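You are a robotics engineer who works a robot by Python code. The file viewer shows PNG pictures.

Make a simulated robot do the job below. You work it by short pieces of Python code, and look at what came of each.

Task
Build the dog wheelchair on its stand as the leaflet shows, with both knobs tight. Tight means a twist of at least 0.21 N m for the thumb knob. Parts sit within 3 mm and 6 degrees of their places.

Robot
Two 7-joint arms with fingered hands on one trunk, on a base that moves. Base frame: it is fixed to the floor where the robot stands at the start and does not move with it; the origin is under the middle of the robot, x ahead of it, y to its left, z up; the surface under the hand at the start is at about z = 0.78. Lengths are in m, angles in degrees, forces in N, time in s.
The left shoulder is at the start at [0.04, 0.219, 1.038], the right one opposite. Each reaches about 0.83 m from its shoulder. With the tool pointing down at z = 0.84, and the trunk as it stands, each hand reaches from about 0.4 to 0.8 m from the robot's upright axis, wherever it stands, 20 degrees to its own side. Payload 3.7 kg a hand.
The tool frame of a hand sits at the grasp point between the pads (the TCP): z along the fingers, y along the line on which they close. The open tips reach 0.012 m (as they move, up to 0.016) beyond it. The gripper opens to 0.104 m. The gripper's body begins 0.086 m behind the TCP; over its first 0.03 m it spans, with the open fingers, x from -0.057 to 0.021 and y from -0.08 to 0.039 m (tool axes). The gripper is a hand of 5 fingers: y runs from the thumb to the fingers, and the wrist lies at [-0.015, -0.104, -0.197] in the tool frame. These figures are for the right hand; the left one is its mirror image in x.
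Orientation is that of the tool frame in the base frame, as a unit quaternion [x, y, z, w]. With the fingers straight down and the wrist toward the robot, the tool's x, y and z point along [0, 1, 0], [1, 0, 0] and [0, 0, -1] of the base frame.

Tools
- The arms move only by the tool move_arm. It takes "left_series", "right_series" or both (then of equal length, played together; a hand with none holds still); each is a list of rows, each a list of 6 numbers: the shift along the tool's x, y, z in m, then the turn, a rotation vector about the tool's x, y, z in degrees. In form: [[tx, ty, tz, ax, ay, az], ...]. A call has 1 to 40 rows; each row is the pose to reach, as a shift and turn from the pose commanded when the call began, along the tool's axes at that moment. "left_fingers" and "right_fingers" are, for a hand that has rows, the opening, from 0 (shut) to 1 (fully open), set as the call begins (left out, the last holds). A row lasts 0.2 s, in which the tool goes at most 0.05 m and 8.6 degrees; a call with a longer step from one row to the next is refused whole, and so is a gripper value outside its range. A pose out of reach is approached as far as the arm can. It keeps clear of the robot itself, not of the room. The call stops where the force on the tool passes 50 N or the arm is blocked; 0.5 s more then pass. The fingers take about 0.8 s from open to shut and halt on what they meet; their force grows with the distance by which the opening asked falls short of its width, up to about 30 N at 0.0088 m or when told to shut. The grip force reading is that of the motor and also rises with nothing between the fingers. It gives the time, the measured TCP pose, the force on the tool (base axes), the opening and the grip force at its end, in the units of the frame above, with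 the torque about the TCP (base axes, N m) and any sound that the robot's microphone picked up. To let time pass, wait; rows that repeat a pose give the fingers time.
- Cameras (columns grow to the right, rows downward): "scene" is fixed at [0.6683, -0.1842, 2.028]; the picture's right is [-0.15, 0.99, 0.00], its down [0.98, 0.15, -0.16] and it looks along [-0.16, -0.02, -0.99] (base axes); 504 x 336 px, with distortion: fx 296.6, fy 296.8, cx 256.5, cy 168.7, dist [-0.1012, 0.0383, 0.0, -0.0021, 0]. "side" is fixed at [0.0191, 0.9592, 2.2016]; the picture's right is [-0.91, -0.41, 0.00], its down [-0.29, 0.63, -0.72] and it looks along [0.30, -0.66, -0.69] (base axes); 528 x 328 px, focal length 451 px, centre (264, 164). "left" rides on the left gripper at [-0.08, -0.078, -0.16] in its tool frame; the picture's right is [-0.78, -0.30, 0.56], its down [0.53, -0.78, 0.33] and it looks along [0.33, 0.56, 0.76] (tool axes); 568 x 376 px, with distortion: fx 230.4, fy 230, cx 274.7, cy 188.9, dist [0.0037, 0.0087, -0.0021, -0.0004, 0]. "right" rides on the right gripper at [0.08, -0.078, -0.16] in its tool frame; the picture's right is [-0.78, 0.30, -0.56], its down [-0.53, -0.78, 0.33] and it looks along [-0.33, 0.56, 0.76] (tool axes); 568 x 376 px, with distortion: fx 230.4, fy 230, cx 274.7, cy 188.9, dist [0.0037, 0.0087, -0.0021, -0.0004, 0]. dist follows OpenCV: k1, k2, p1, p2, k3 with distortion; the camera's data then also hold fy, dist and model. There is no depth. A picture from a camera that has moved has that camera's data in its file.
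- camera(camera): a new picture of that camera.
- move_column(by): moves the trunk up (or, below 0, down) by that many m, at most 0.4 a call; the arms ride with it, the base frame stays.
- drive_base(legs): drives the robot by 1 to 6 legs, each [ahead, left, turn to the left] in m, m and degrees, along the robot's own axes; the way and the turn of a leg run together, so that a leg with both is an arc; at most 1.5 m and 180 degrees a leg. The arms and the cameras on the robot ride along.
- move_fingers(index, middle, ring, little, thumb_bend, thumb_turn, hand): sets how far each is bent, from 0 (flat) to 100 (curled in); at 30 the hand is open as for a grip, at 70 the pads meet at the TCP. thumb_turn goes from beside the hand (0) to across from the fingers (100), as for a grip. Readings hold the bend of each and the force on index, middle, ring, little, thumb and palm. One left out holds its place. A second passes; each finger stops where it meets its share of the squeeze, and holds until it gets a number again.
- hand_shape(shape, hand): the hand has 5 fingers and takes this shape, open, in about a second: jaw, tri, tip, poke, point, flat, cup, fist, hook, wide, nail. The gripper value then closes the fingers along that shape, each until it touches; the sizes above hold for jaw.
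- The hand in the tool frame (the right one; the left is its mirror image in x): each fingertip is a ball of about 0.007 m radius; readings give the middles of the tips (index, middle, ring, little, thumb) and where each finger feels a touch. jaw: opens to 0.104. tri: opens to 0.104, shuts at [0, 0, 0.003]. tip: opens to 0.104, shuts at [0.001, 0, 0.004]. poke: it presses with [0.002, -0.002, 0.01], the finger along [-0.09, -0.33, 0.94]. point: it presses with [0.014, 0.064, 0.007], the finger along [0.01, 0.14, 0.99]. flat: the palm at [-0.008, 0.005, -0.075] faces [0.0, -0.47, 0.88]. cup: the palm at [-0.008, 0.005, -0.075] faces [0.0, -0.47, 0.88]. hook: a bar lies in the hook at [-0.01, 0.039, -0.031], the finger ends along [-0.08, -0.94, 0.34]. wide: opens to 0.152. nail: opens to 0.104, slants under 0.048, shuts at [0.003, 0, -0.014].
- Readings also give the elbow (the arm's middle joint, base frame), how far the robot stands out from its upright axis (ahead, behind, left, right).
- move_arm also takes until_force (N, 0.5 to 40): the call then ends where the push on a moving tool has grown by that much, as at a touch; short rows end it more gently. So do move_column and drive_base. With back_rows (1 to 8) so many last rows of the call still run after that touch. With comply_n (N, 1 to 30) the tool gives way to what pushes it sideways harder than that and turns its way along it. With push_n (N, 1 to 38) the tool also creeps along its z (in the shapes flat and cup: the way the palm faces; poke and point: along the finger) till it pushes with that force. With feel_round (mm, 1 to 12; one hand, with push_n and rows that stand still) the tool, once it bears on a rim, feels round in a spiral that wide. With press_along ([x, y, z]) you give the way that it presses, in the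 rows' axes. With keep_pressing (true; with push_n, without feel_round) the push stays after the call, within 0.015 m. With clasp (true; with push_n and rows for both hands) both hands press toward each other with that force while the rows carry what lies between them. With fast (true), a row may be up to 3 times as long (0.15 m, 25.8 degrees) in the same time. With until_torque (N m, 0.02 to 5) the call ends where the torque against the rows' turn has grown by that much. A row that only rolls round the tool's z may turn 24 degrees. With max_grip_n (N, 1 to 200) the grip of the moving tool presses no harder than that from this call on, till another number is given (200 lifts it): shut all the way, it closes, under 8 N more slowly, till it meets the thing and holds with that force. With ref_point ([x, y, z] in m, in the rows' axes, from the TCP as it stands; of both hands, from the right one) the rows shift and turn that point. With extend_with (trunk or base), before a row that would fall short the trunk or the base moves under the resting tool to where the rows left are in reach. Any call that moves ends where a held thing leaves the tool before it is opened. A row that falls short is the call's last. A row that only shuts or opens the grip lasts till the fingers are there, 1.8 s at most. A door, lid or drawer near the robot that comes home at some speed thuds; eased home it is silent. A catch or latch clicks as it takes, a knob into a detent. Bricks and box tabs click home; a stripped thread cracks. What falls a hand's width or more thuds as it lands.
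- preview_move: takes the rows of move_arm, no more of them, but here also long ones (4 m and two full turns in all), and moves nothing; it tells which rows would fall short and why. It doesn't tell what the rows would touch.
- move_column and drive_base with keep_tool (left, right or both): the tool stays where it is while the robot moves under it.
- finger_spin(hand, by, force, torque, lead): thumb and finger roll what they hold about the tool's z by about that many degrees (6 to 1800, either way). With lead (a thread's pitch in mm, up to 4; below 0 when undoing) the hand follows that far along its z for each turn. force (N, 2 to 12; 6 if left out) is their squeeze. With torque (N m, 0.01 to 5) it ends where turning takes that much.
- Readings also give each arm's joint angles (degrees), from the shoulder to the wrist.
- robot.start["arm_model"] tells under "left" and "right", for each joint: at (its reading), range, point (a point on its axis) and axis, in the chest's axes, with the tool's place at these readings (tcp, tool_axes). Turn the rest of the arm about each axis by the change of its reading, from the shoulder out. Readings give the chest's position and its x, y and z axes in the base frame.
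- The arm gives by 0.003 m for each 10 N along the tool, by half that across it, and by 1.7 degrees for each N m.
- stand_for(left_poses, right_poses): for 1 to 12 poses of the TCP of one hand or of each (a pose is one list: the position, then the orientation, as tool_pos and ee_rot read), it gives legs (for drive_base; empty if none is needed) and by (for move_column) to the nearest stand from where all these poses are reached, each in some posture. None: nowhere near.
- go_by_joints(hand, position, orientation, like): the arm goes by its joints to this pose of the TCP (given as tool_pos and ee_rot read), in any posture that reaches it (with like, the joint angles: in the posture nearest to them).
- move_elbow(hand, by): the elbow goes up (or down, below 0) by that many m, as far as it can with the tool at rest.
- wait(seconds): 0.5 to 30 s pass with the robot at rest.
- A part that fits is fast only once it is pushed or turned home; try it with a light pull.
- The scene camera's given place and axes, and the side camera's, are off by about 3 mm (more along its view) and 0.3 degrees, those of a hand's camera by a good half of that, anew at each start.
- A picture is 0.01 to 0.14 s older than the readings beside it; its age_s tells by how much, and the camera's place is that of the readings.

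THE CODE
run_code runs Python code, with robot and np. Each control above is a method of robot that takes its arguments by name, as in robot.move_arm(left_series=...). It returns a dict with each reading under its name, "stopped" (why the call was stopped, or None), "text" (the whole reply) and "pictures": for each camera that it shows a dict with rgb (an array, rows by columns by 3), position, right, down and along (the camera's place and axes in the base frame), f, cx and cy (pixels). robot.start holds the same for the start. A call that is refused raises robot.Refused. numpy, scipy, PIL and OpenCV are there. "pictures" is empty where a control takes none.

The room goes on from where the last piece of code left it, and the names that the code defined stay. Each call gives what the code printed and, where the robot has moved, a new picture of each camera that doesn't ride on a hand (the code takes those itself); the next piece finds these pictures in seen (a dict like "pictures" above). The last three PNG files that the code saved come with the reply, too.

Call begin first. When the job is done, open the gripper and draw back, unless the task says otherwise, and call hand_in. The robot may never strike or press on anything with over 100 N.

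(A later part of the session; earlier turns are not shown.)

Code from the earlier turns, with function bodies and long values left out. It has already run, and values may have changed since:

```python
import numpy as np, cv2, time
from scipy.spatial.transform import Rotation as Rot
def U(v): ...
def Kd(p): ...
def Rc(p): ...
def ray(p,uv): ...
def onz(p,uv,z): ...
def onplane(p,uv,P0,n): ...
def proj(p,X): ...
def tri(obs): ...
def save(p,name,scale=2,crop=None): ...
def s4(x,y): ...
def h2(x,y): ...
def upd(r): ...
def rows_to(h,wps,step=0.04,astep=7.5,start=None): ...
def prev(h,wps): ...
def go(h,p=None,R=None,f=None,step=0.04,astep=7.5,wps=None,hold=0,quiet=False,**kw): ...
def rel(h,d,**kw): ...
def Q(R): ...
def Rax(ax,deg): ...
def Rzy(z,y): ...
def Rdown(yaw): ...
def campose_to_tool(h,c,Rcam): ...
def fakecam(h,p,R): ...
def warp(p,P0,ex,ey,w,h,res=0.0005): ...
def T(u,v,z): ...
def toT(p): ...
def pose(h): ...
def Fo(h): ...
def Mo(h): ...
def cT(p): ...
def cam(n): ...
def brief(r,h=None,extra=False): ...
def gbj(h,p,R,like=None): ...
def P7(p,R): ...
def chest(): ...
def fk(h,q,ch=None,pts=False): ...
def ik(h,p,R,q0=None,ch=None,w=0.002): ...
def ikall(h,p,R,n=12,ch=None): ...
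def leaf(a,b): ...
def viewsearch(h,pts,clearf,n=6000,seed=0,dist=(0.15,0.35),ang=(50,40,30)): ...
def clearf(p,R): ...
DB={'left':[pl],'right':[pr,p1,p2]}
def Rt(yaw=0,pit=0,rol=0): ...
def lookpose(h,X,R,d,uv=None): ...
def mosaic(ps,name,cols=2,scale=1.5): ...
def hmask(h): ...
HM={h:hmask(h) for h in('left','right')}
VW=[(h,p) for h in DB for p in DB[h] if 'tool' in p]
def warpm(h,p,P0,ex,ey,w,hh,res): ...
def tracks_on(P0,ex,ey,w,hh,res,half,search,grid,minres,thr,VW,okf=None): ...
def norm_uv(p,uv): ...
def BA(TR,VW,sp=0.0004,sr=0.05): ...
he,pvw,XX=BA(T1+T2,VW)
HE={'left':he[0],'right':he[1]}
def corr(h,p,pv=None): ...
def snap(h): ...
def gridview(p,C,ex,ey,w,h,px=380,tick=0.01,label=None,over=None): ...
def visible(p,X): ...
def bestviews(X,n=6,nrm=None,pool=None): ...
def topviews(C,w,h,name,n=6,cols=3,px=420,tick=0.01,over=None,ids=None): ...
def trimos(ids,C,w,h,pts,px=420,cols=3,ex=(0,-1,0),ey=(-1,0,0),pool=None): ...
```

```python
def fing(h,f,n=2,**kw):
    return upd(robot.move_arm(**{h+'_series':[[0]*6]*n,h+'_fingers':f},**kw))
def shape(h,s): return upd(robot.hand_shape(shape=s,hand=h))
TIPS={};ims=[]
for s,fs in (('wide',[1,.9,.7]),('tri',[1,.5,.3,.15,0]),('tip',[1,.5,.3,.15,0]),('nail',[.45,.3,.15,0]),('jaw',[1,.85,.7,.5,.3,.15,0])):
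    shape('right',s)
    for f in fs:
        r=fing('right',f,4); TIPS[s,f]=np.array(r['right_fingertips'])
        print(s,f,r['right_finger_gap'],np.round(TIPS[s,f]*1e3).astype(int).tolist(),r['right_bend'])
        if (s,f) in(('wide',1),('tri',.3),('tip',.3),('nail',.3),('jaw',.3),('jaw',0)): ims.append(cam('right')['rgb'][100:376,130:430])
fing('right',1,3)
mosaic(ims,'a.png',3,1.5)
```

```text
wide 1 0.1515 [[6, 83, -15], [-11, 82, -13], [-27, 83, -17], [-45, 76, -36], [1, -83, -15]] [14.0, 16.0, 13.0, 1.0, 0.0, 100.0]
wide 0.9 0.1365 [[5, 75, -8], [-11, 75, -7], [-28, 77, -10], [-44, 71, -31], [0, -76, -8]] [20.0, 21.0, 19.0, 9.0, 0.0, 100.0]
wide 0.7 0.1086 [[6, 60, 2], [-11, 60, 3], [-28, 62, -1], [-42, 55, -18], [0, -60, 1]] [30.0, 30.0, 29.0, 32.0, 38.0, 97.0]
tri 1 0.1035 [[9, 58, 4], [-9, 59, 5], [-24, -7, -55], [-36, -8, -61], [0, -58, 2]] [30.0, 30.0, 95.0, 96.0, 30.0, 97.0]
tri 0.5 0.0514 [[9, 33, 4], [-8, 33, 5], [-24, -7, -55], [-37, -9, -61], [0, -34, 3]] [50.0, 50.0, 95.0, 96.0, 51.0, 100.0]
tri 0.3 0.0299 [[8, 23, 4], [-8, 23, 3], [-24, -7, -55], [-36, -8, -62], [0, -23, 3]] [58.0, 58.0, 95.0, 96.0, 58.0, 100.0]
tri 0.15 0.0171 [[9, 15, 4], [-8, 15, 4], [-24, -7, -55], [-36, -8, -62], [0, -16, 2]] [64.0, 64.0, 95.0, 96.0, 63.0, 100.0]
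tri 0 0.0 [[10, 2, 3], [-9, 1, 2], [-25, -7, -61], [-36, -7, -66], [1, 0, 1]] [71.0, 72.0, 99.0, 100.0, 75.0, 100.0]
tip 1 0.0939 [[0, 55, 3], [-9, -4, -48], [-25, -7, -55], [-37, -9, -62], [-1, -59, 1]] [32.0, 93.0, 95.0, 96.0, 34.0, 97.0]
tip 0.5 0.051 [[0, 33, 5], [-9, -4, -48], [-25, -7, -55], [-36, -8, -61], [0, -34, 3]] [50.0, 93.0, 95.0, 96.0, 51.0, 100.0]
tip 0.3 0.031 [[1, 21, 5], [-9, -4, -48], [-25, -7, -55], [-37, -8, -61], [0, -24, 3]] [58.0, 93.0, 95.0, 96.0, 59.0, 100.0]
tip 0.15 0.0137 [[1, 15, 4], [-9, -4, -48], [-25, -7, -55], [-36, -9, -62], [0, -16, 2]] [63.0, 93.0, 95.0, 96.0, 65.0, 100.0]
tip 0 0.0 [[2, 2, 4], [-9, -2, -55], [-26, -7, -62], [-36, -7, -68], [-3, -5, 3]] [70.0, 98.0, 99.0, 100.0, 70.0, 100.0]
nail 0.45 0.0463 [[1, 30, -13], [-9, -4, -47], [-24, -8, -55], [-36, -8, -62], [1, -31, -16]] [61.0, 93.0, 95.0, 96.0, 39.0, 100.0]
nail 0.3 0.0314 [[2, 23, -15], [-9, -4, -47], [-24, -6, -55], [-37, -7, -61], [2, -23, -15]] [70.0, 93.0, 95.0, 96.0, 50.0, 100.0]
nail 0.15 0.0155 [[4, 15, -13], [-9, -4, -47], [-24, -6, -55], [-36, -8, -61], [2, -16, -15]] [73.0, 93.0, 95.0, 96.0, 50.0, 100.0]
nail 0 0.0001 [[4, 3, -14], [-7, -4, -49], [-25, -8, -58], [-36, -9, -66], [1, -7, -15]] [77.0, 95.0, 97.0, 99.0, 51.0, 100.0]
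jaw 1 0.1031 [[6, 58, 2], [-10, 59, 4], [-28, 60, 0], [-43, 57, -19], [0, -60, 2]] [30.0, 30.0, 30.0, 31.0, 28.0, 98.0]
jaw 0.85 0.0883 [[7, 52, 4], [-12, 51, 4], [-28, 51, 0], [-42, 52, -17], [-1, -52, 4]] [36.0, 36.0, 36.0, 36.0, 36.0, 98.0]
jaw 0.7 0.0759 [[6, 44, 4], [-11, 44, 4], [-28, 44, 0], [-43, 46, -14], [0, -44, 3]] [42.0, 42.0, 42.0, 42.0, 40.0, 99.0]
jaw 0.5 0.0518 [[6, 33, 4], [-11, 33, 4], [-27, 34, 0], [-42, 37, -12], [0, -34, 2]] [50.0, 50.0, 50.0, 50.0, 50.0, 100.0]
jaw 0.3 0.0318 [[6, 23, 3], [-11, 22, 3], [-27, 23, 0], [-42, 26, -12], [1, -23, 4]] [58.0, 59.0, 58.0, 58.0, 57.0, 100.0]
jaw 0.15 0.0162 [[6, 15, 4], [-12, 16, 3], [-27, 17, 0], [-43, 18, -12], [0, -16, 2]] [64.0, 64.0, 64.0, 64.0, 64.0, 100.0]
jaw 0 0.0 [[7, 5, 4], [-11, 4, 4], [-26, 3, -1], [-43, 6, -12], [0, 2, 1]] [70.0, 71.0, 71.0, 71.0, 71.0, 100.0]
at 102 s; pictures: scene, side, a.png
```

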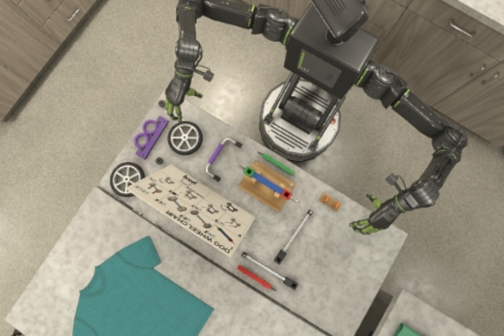

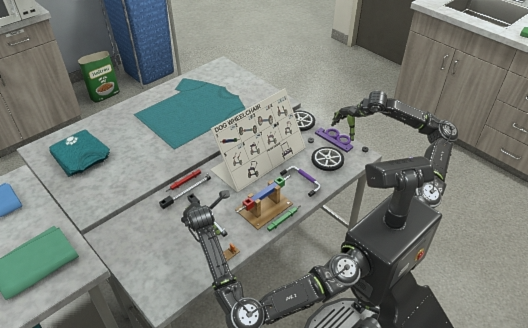

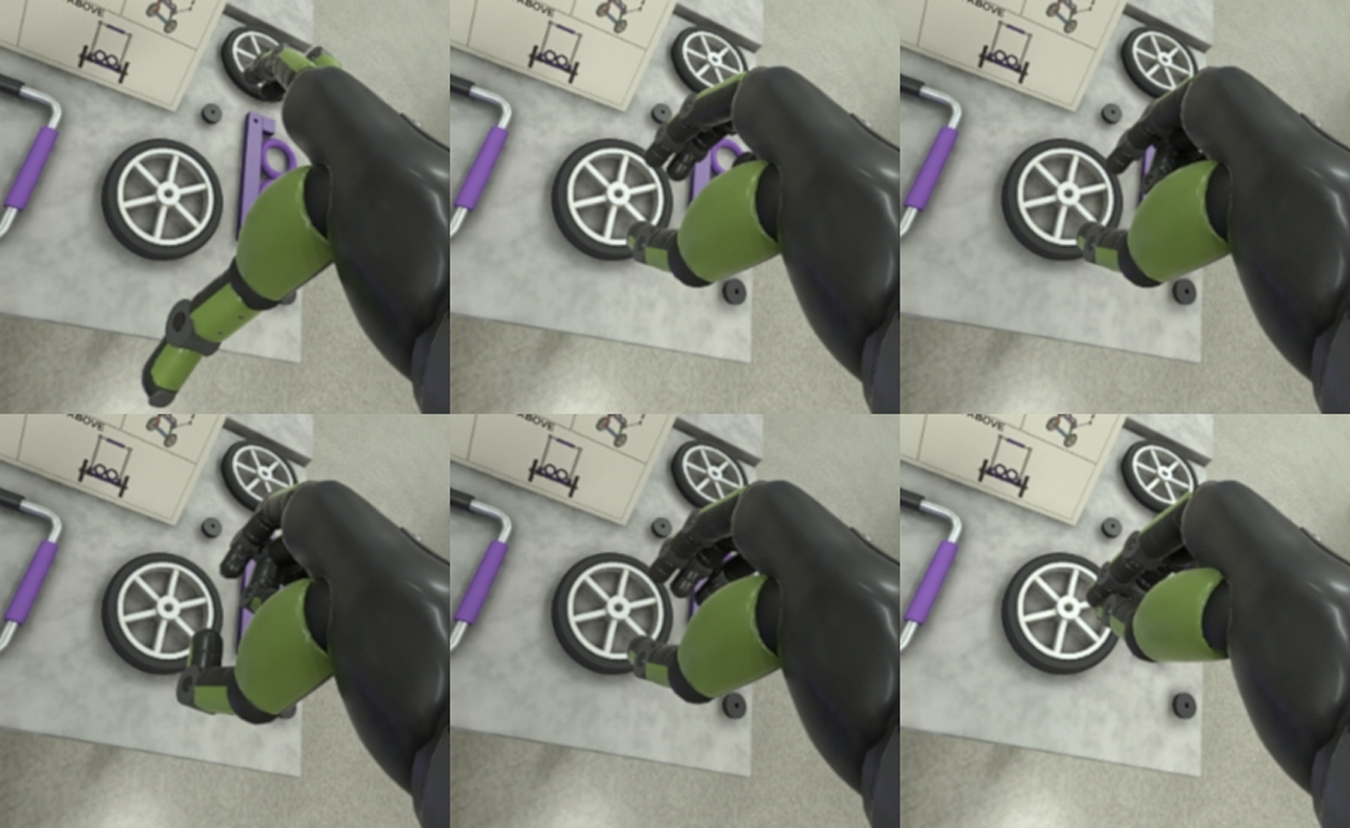

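```python
topviews([0.4466,0.05,0.796],0.22,0.05,'a.png',tick=0.01,n=6,cols=1,px=1100)
topviews([0.472,0.322,0.815],0.10,0.06,'b.png',tick=0.005,n=6,cols=2,px=600)
ids=bestviews(np.array([0.698,-0.383,0.79]),6,[0,0,1]);print(ids)
topviews([0.698,-0.383,0.795],0.06,0.06,'c.png',tick=0.005,n=6,cols=3,px=420)
```

```text
[14, 10, 13, 16, 12, 11]
at 102 s; pictures: a.png, b.png, c.png
```

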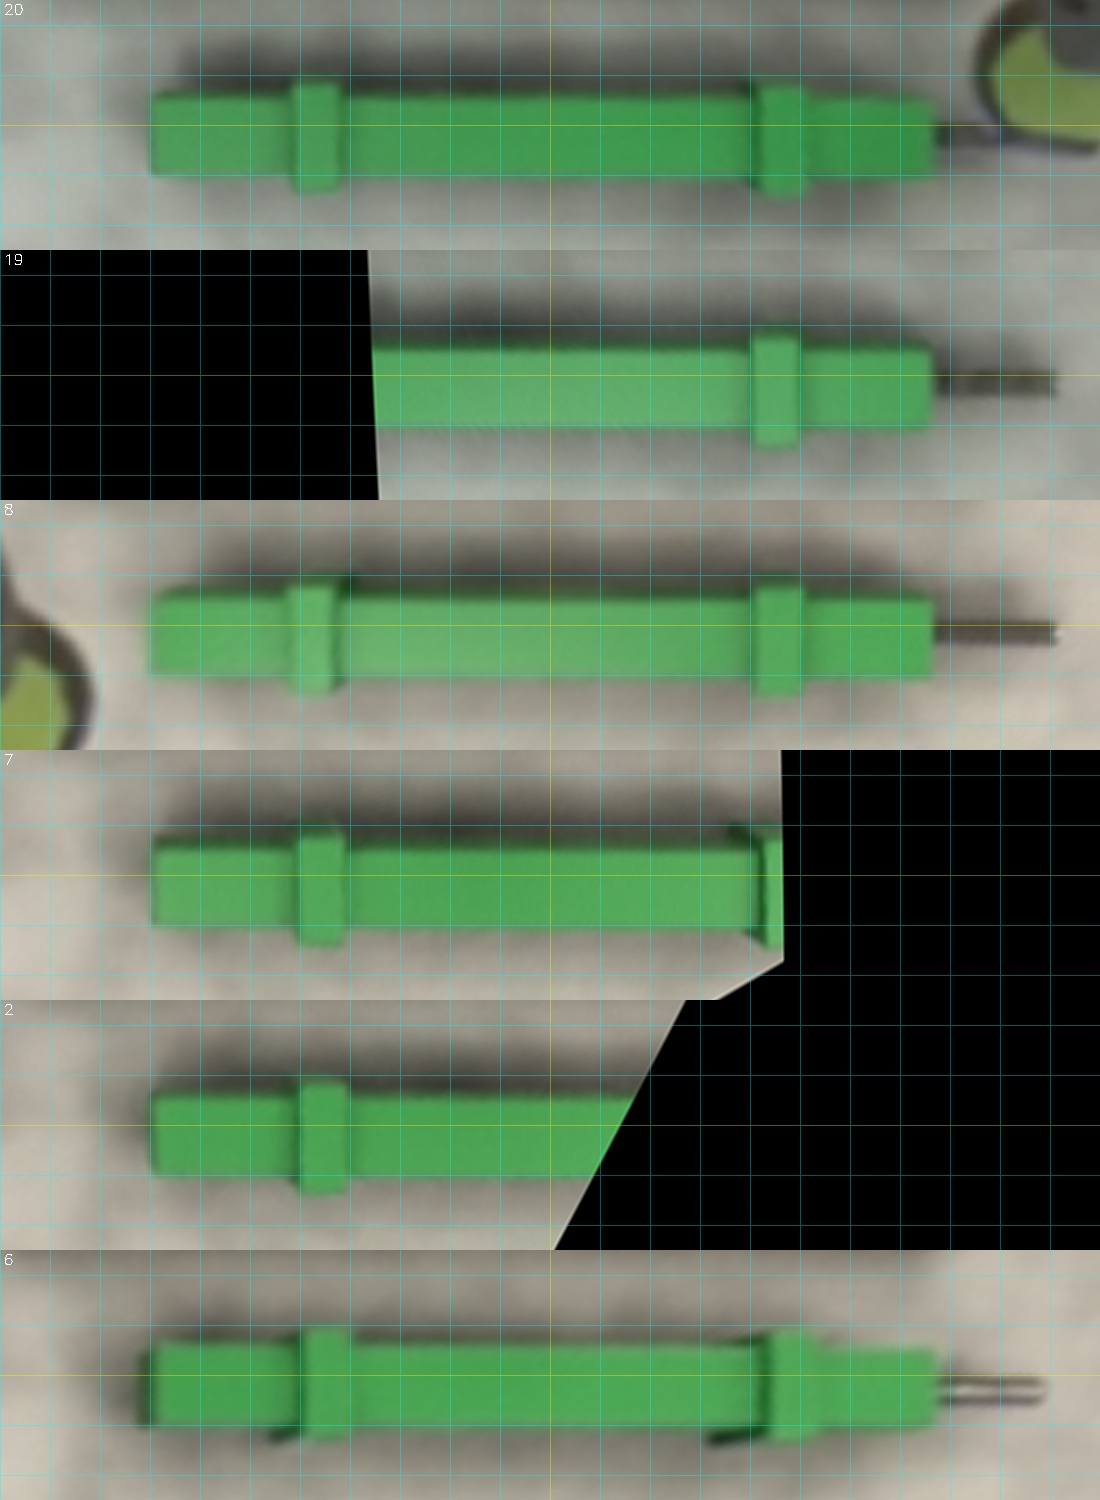

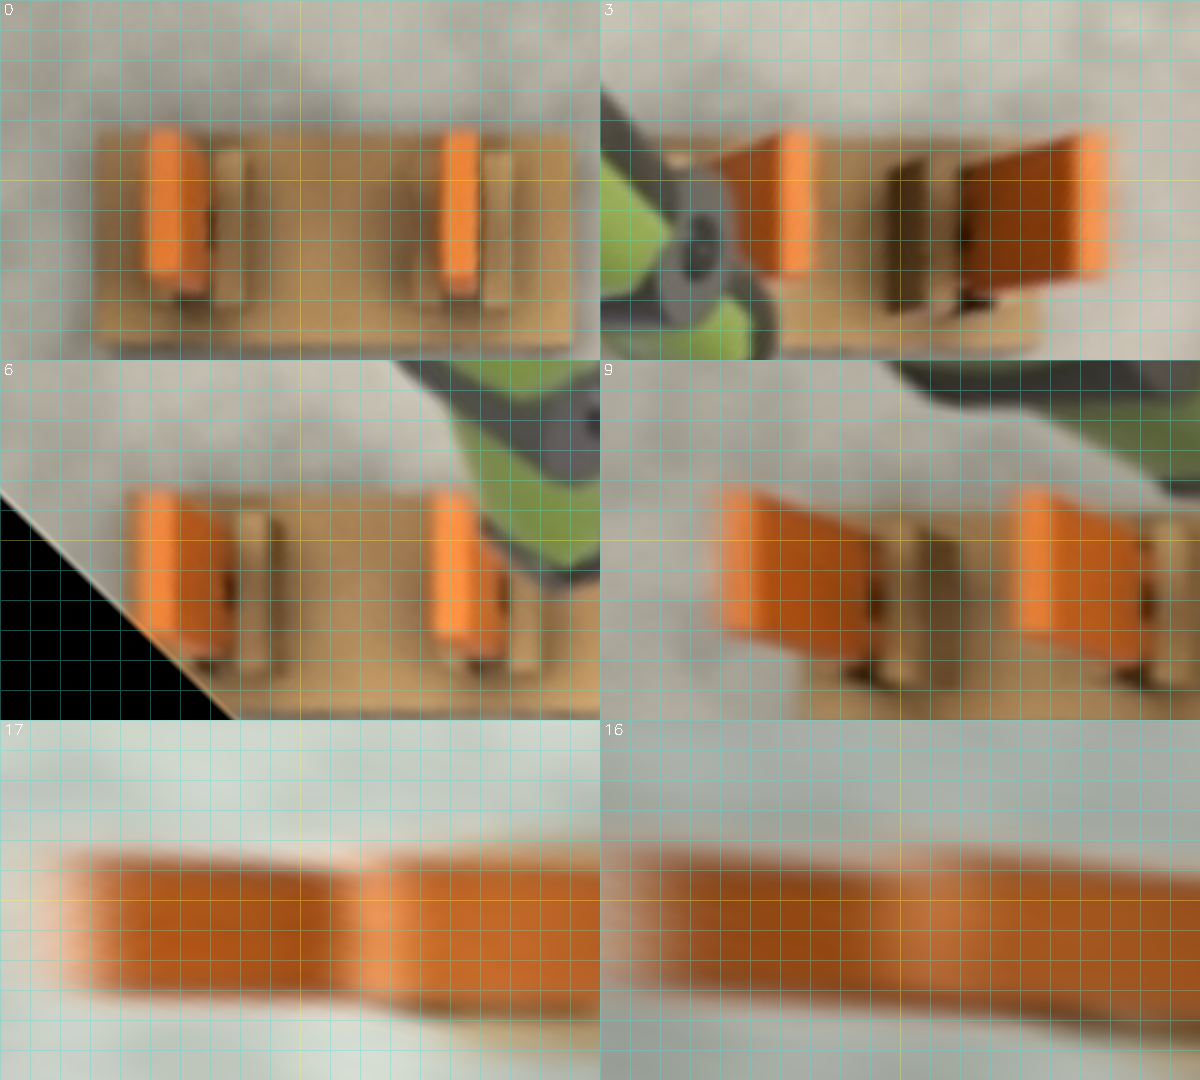

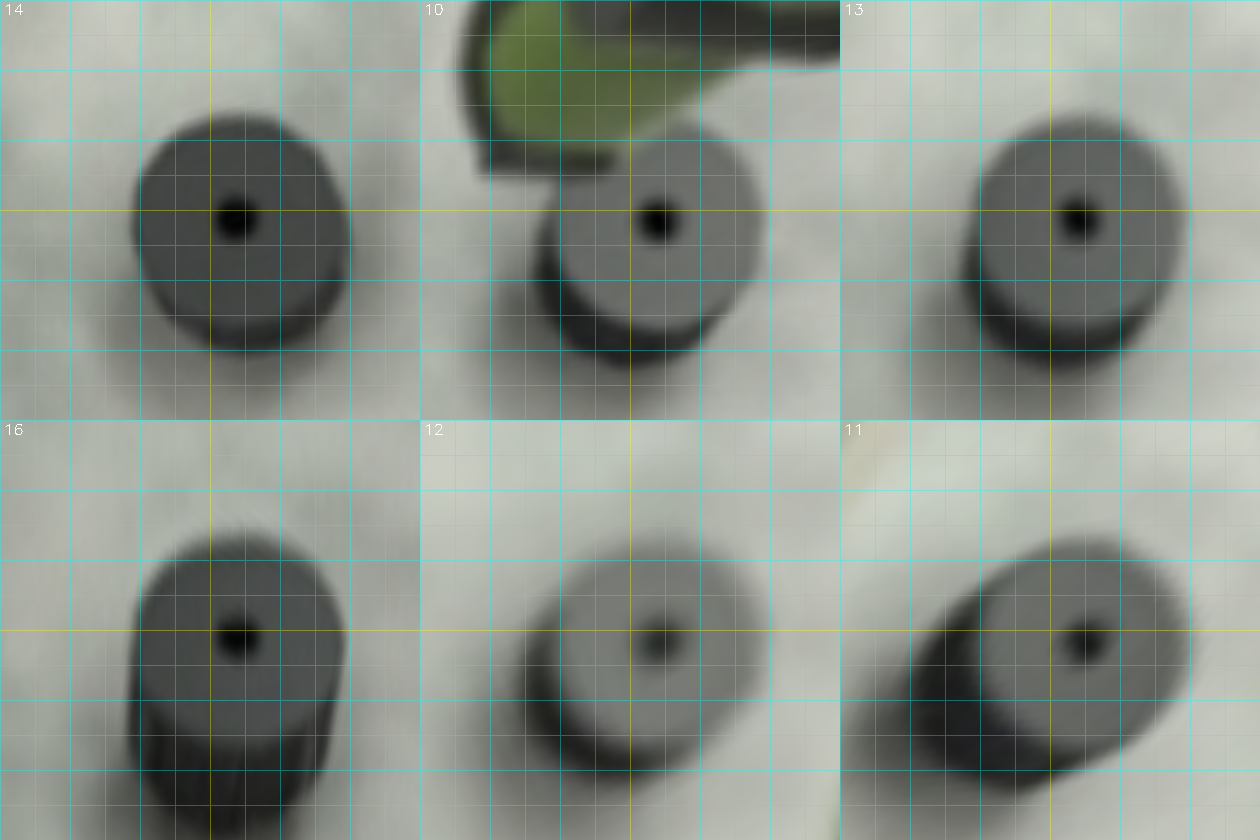

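```python
print('knob2',trimos([14,10,13,16,12,11],[0.698,-0.383,0.795],.06,.06,[(236,218),(658,221),(1079,219),(238,638),(661,641),(1086,642)]))
print('clipL',trimos([0,3,6,9],[0.472,0.322,0.815],.1,.06,[(163,203),(797,204),(159,564),(739,560)],600,2))
print('clipR',trimos([0,3,6,9],[0.472,0.322,0.815],.1,.06,[(460,204),(1092,203),(451,565),(1035,560)],600,2))
def longviews(C,w,h,name,n=5,px=1100,ex=(1,0,0),ey=(0,-1,0),ids=None,tick=0.01):
    ids=bestviews(np.array(C),n,[0,0,1]) if ids is None else ids
    mosaic([gridview(VW[i][1],C,ex,ey,w,h,px,tick,i) for i in ids],name,1,1)
longviews([0.628,-0.475,0.80],0.22,0.10,'a.png',ids=[14,13,10])
longviews([0.547,-0.19,0.79],0.22,0.11,'b.png',ids=[15,12,19])
longviews([0.67,0.255,0.80],0.275,0.06,'c.png',n=6)
```

```text
knob2 (array([ 0.6959, -0.3869,  0.796 ]), array([0.44, 0.24, 0.12, 0.19, 0.05, 0.37]))
clipL (array([0.4668, 0.3432, 0.8213]), array([0.3 , 0.13, 0.24, 0.02]))
clipR (array([0.4668, 0.2952, 0.8211]), array([0.05, 0.08, 0.17, 0.09]))
at 102 s; pictures: a.png, b.png, c.png
```

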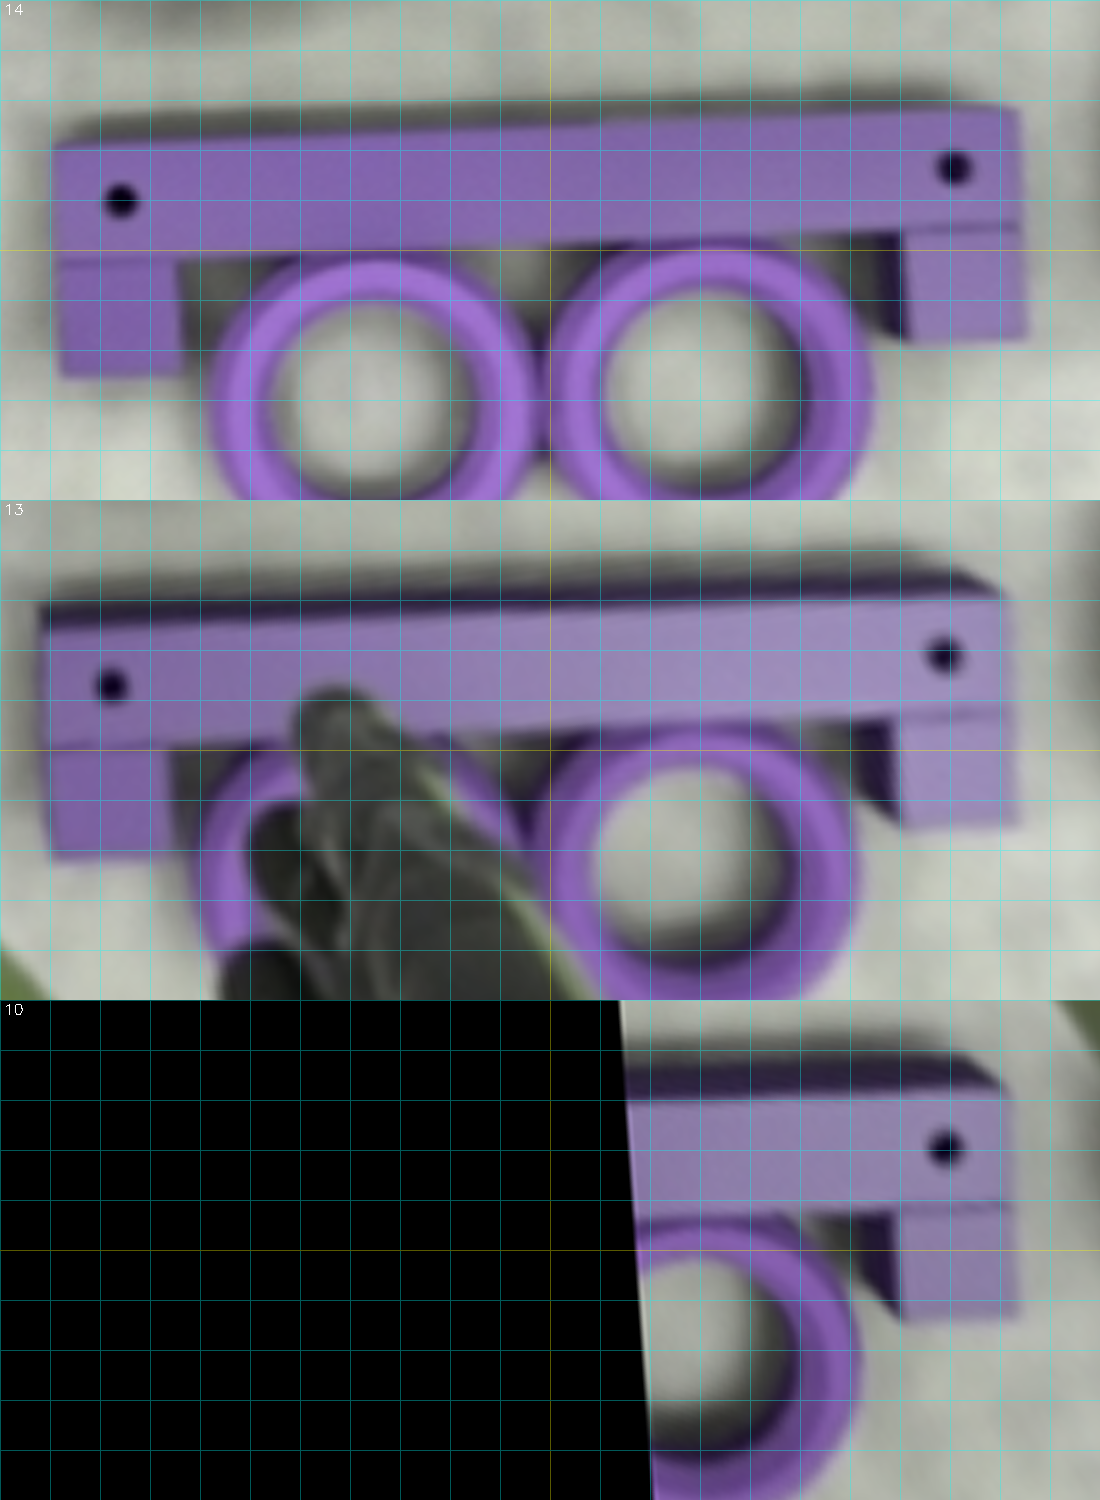

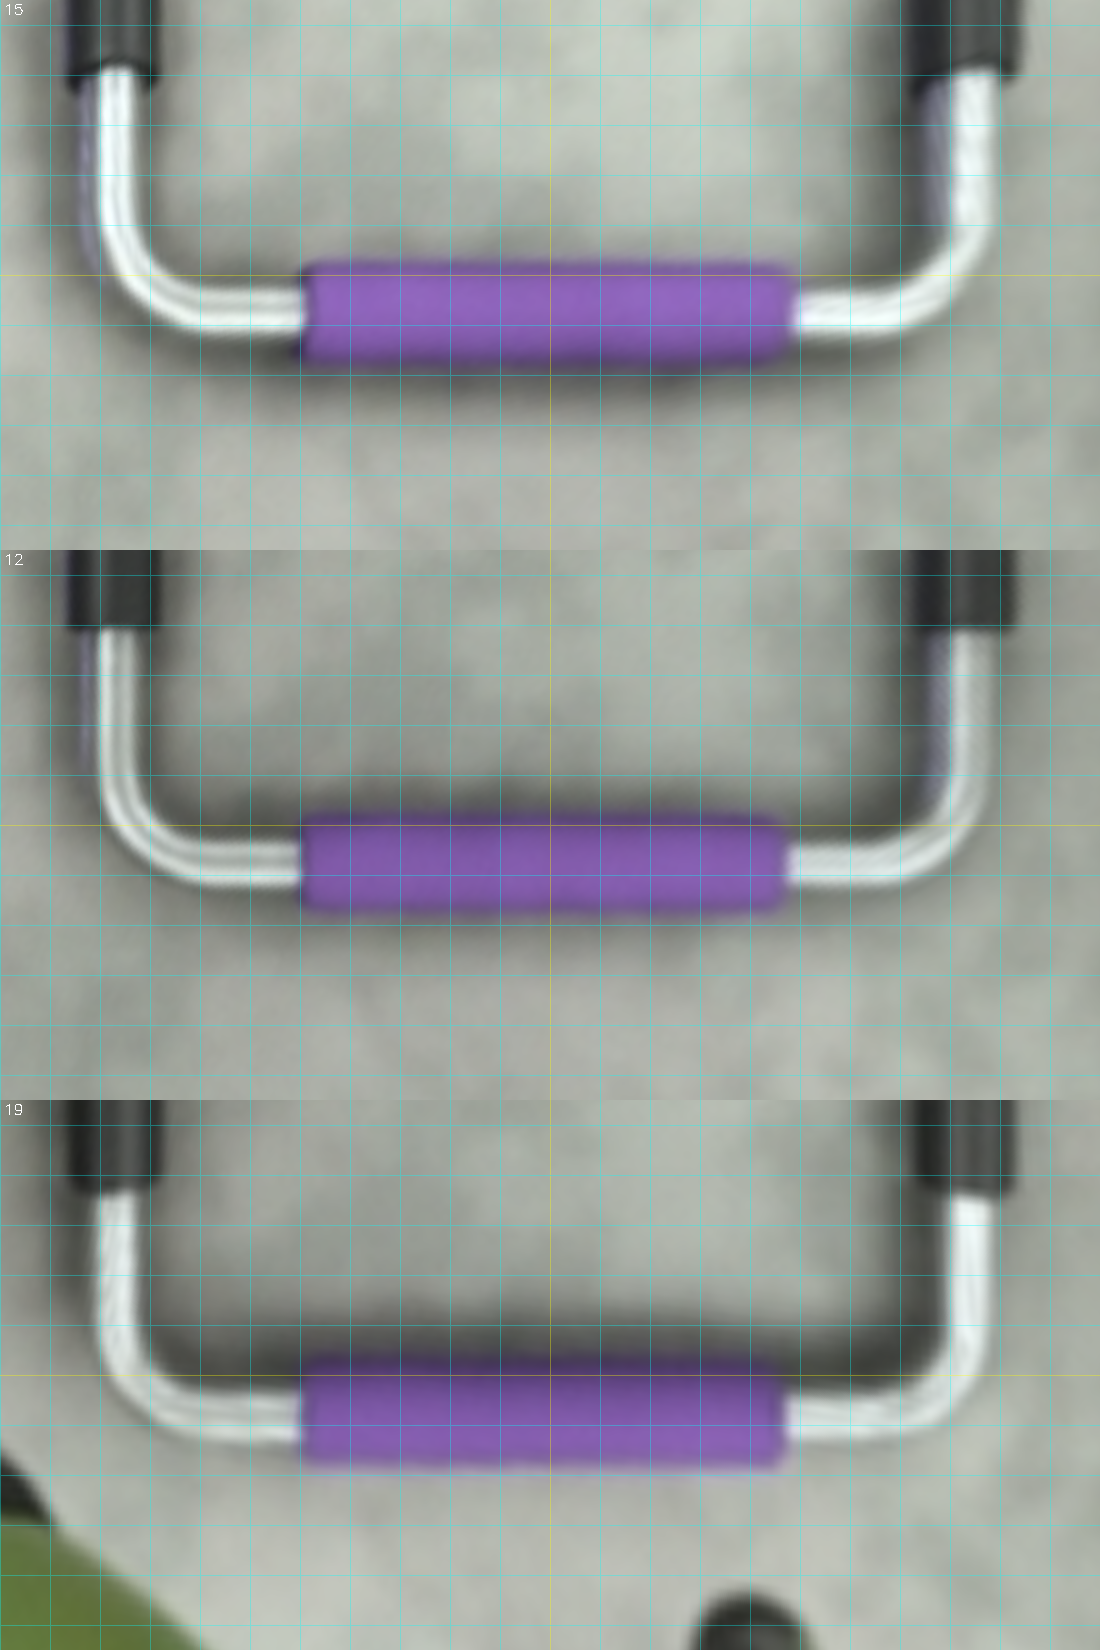

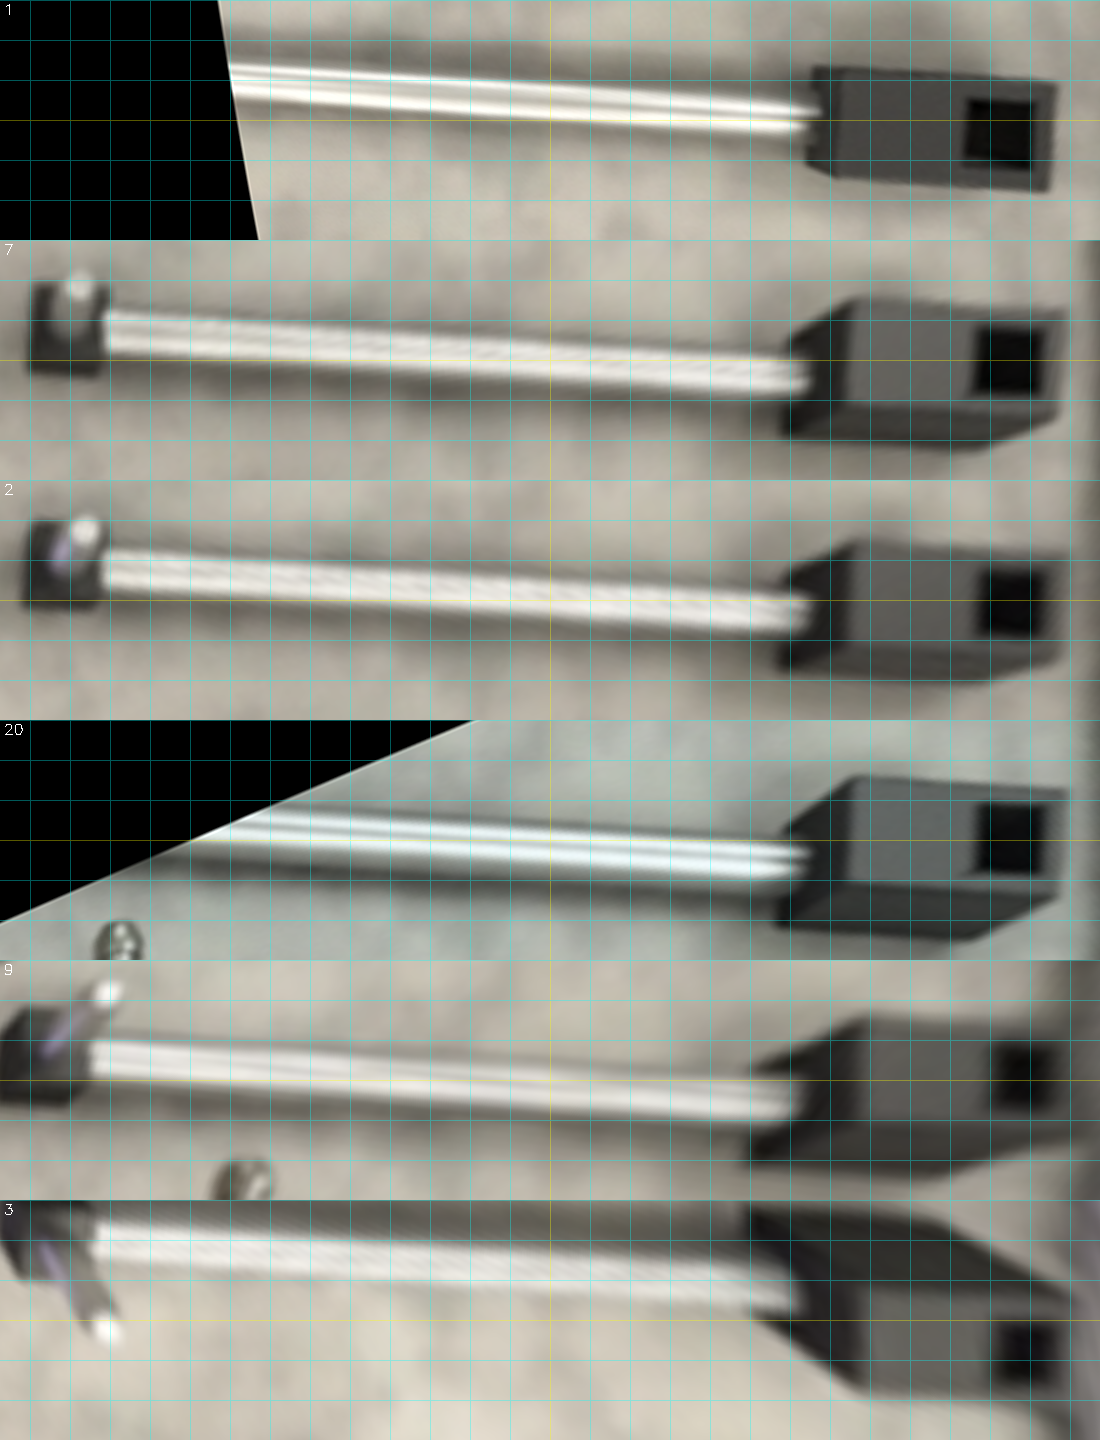

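```python
kw=dict(px=1100,cols=1,ex=(1,0,0),ey=(0,-1,0))
print('saddle near',trimos([14,13,10],[0.628,-0.475,0.80],.22,.1,[(122,201),(112,686)],**kw))
print('saddle far',trimos([14,13,10],[0.628,-0.475,0.80],.22,.1,[(954,168),(944,656),(946,1148)],**kw))
ids=[1,7,2,20,9,3]
print('rail1 hole',trimos(ids,[0.67,0.255,0.80],.275,.06,[(1000,134),(1008,361),(1011,604),(1011,839),(1024,1077),(1026,1354)],**kw))
print('rail1 pin',trimos(ids,[0.67,0.255,0.80],.275,.06,[(79,286),(85,530),(109,992),(107,1329)],**kw))
longviews([0.84,0.245,0.80],0.275,0.06,'a.png',n=5,ex=(0,-1,0),ey=(-1,0,0))
longviews([0.892,0.215,0.799],0.22,0.05,'b.png',n=5,ex=(0,-1,0),ey=(-1,0,0))
ids=bestviews(np.array([0.555,0.266,0.80]),6,[0,1,0]);print(ids)
mosaic([gridview(VW[i][1],[0.555,0.266,0.805],[1,0,0],[0,0,-1],0.06,0.06,420,0.005,i) for i in ids],'c.png',3,1)
```

```text
saddle near (array([ 0.5419, -0.4661,  0.7916]), array([0.21, 0.21]))
saddle far (array([ 0.7124, -0.4593,  0.7924]), array([0.29, 0.38, 0.2 ]))
rail1 hole (array([0.7797, 0.2522, 0.8062]), array([0.21, 0.27, 0.12, 0.2 , 0.23, 0.19]))
rail1 pin (array([0.5506, 0.2672, 0.8153]), array([0.38, 0.18, 0.44, 0.14]))
[3, 18, 17, 16, 5, 9]
at 102 s; pictures: a.png, b.png, c.png
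```

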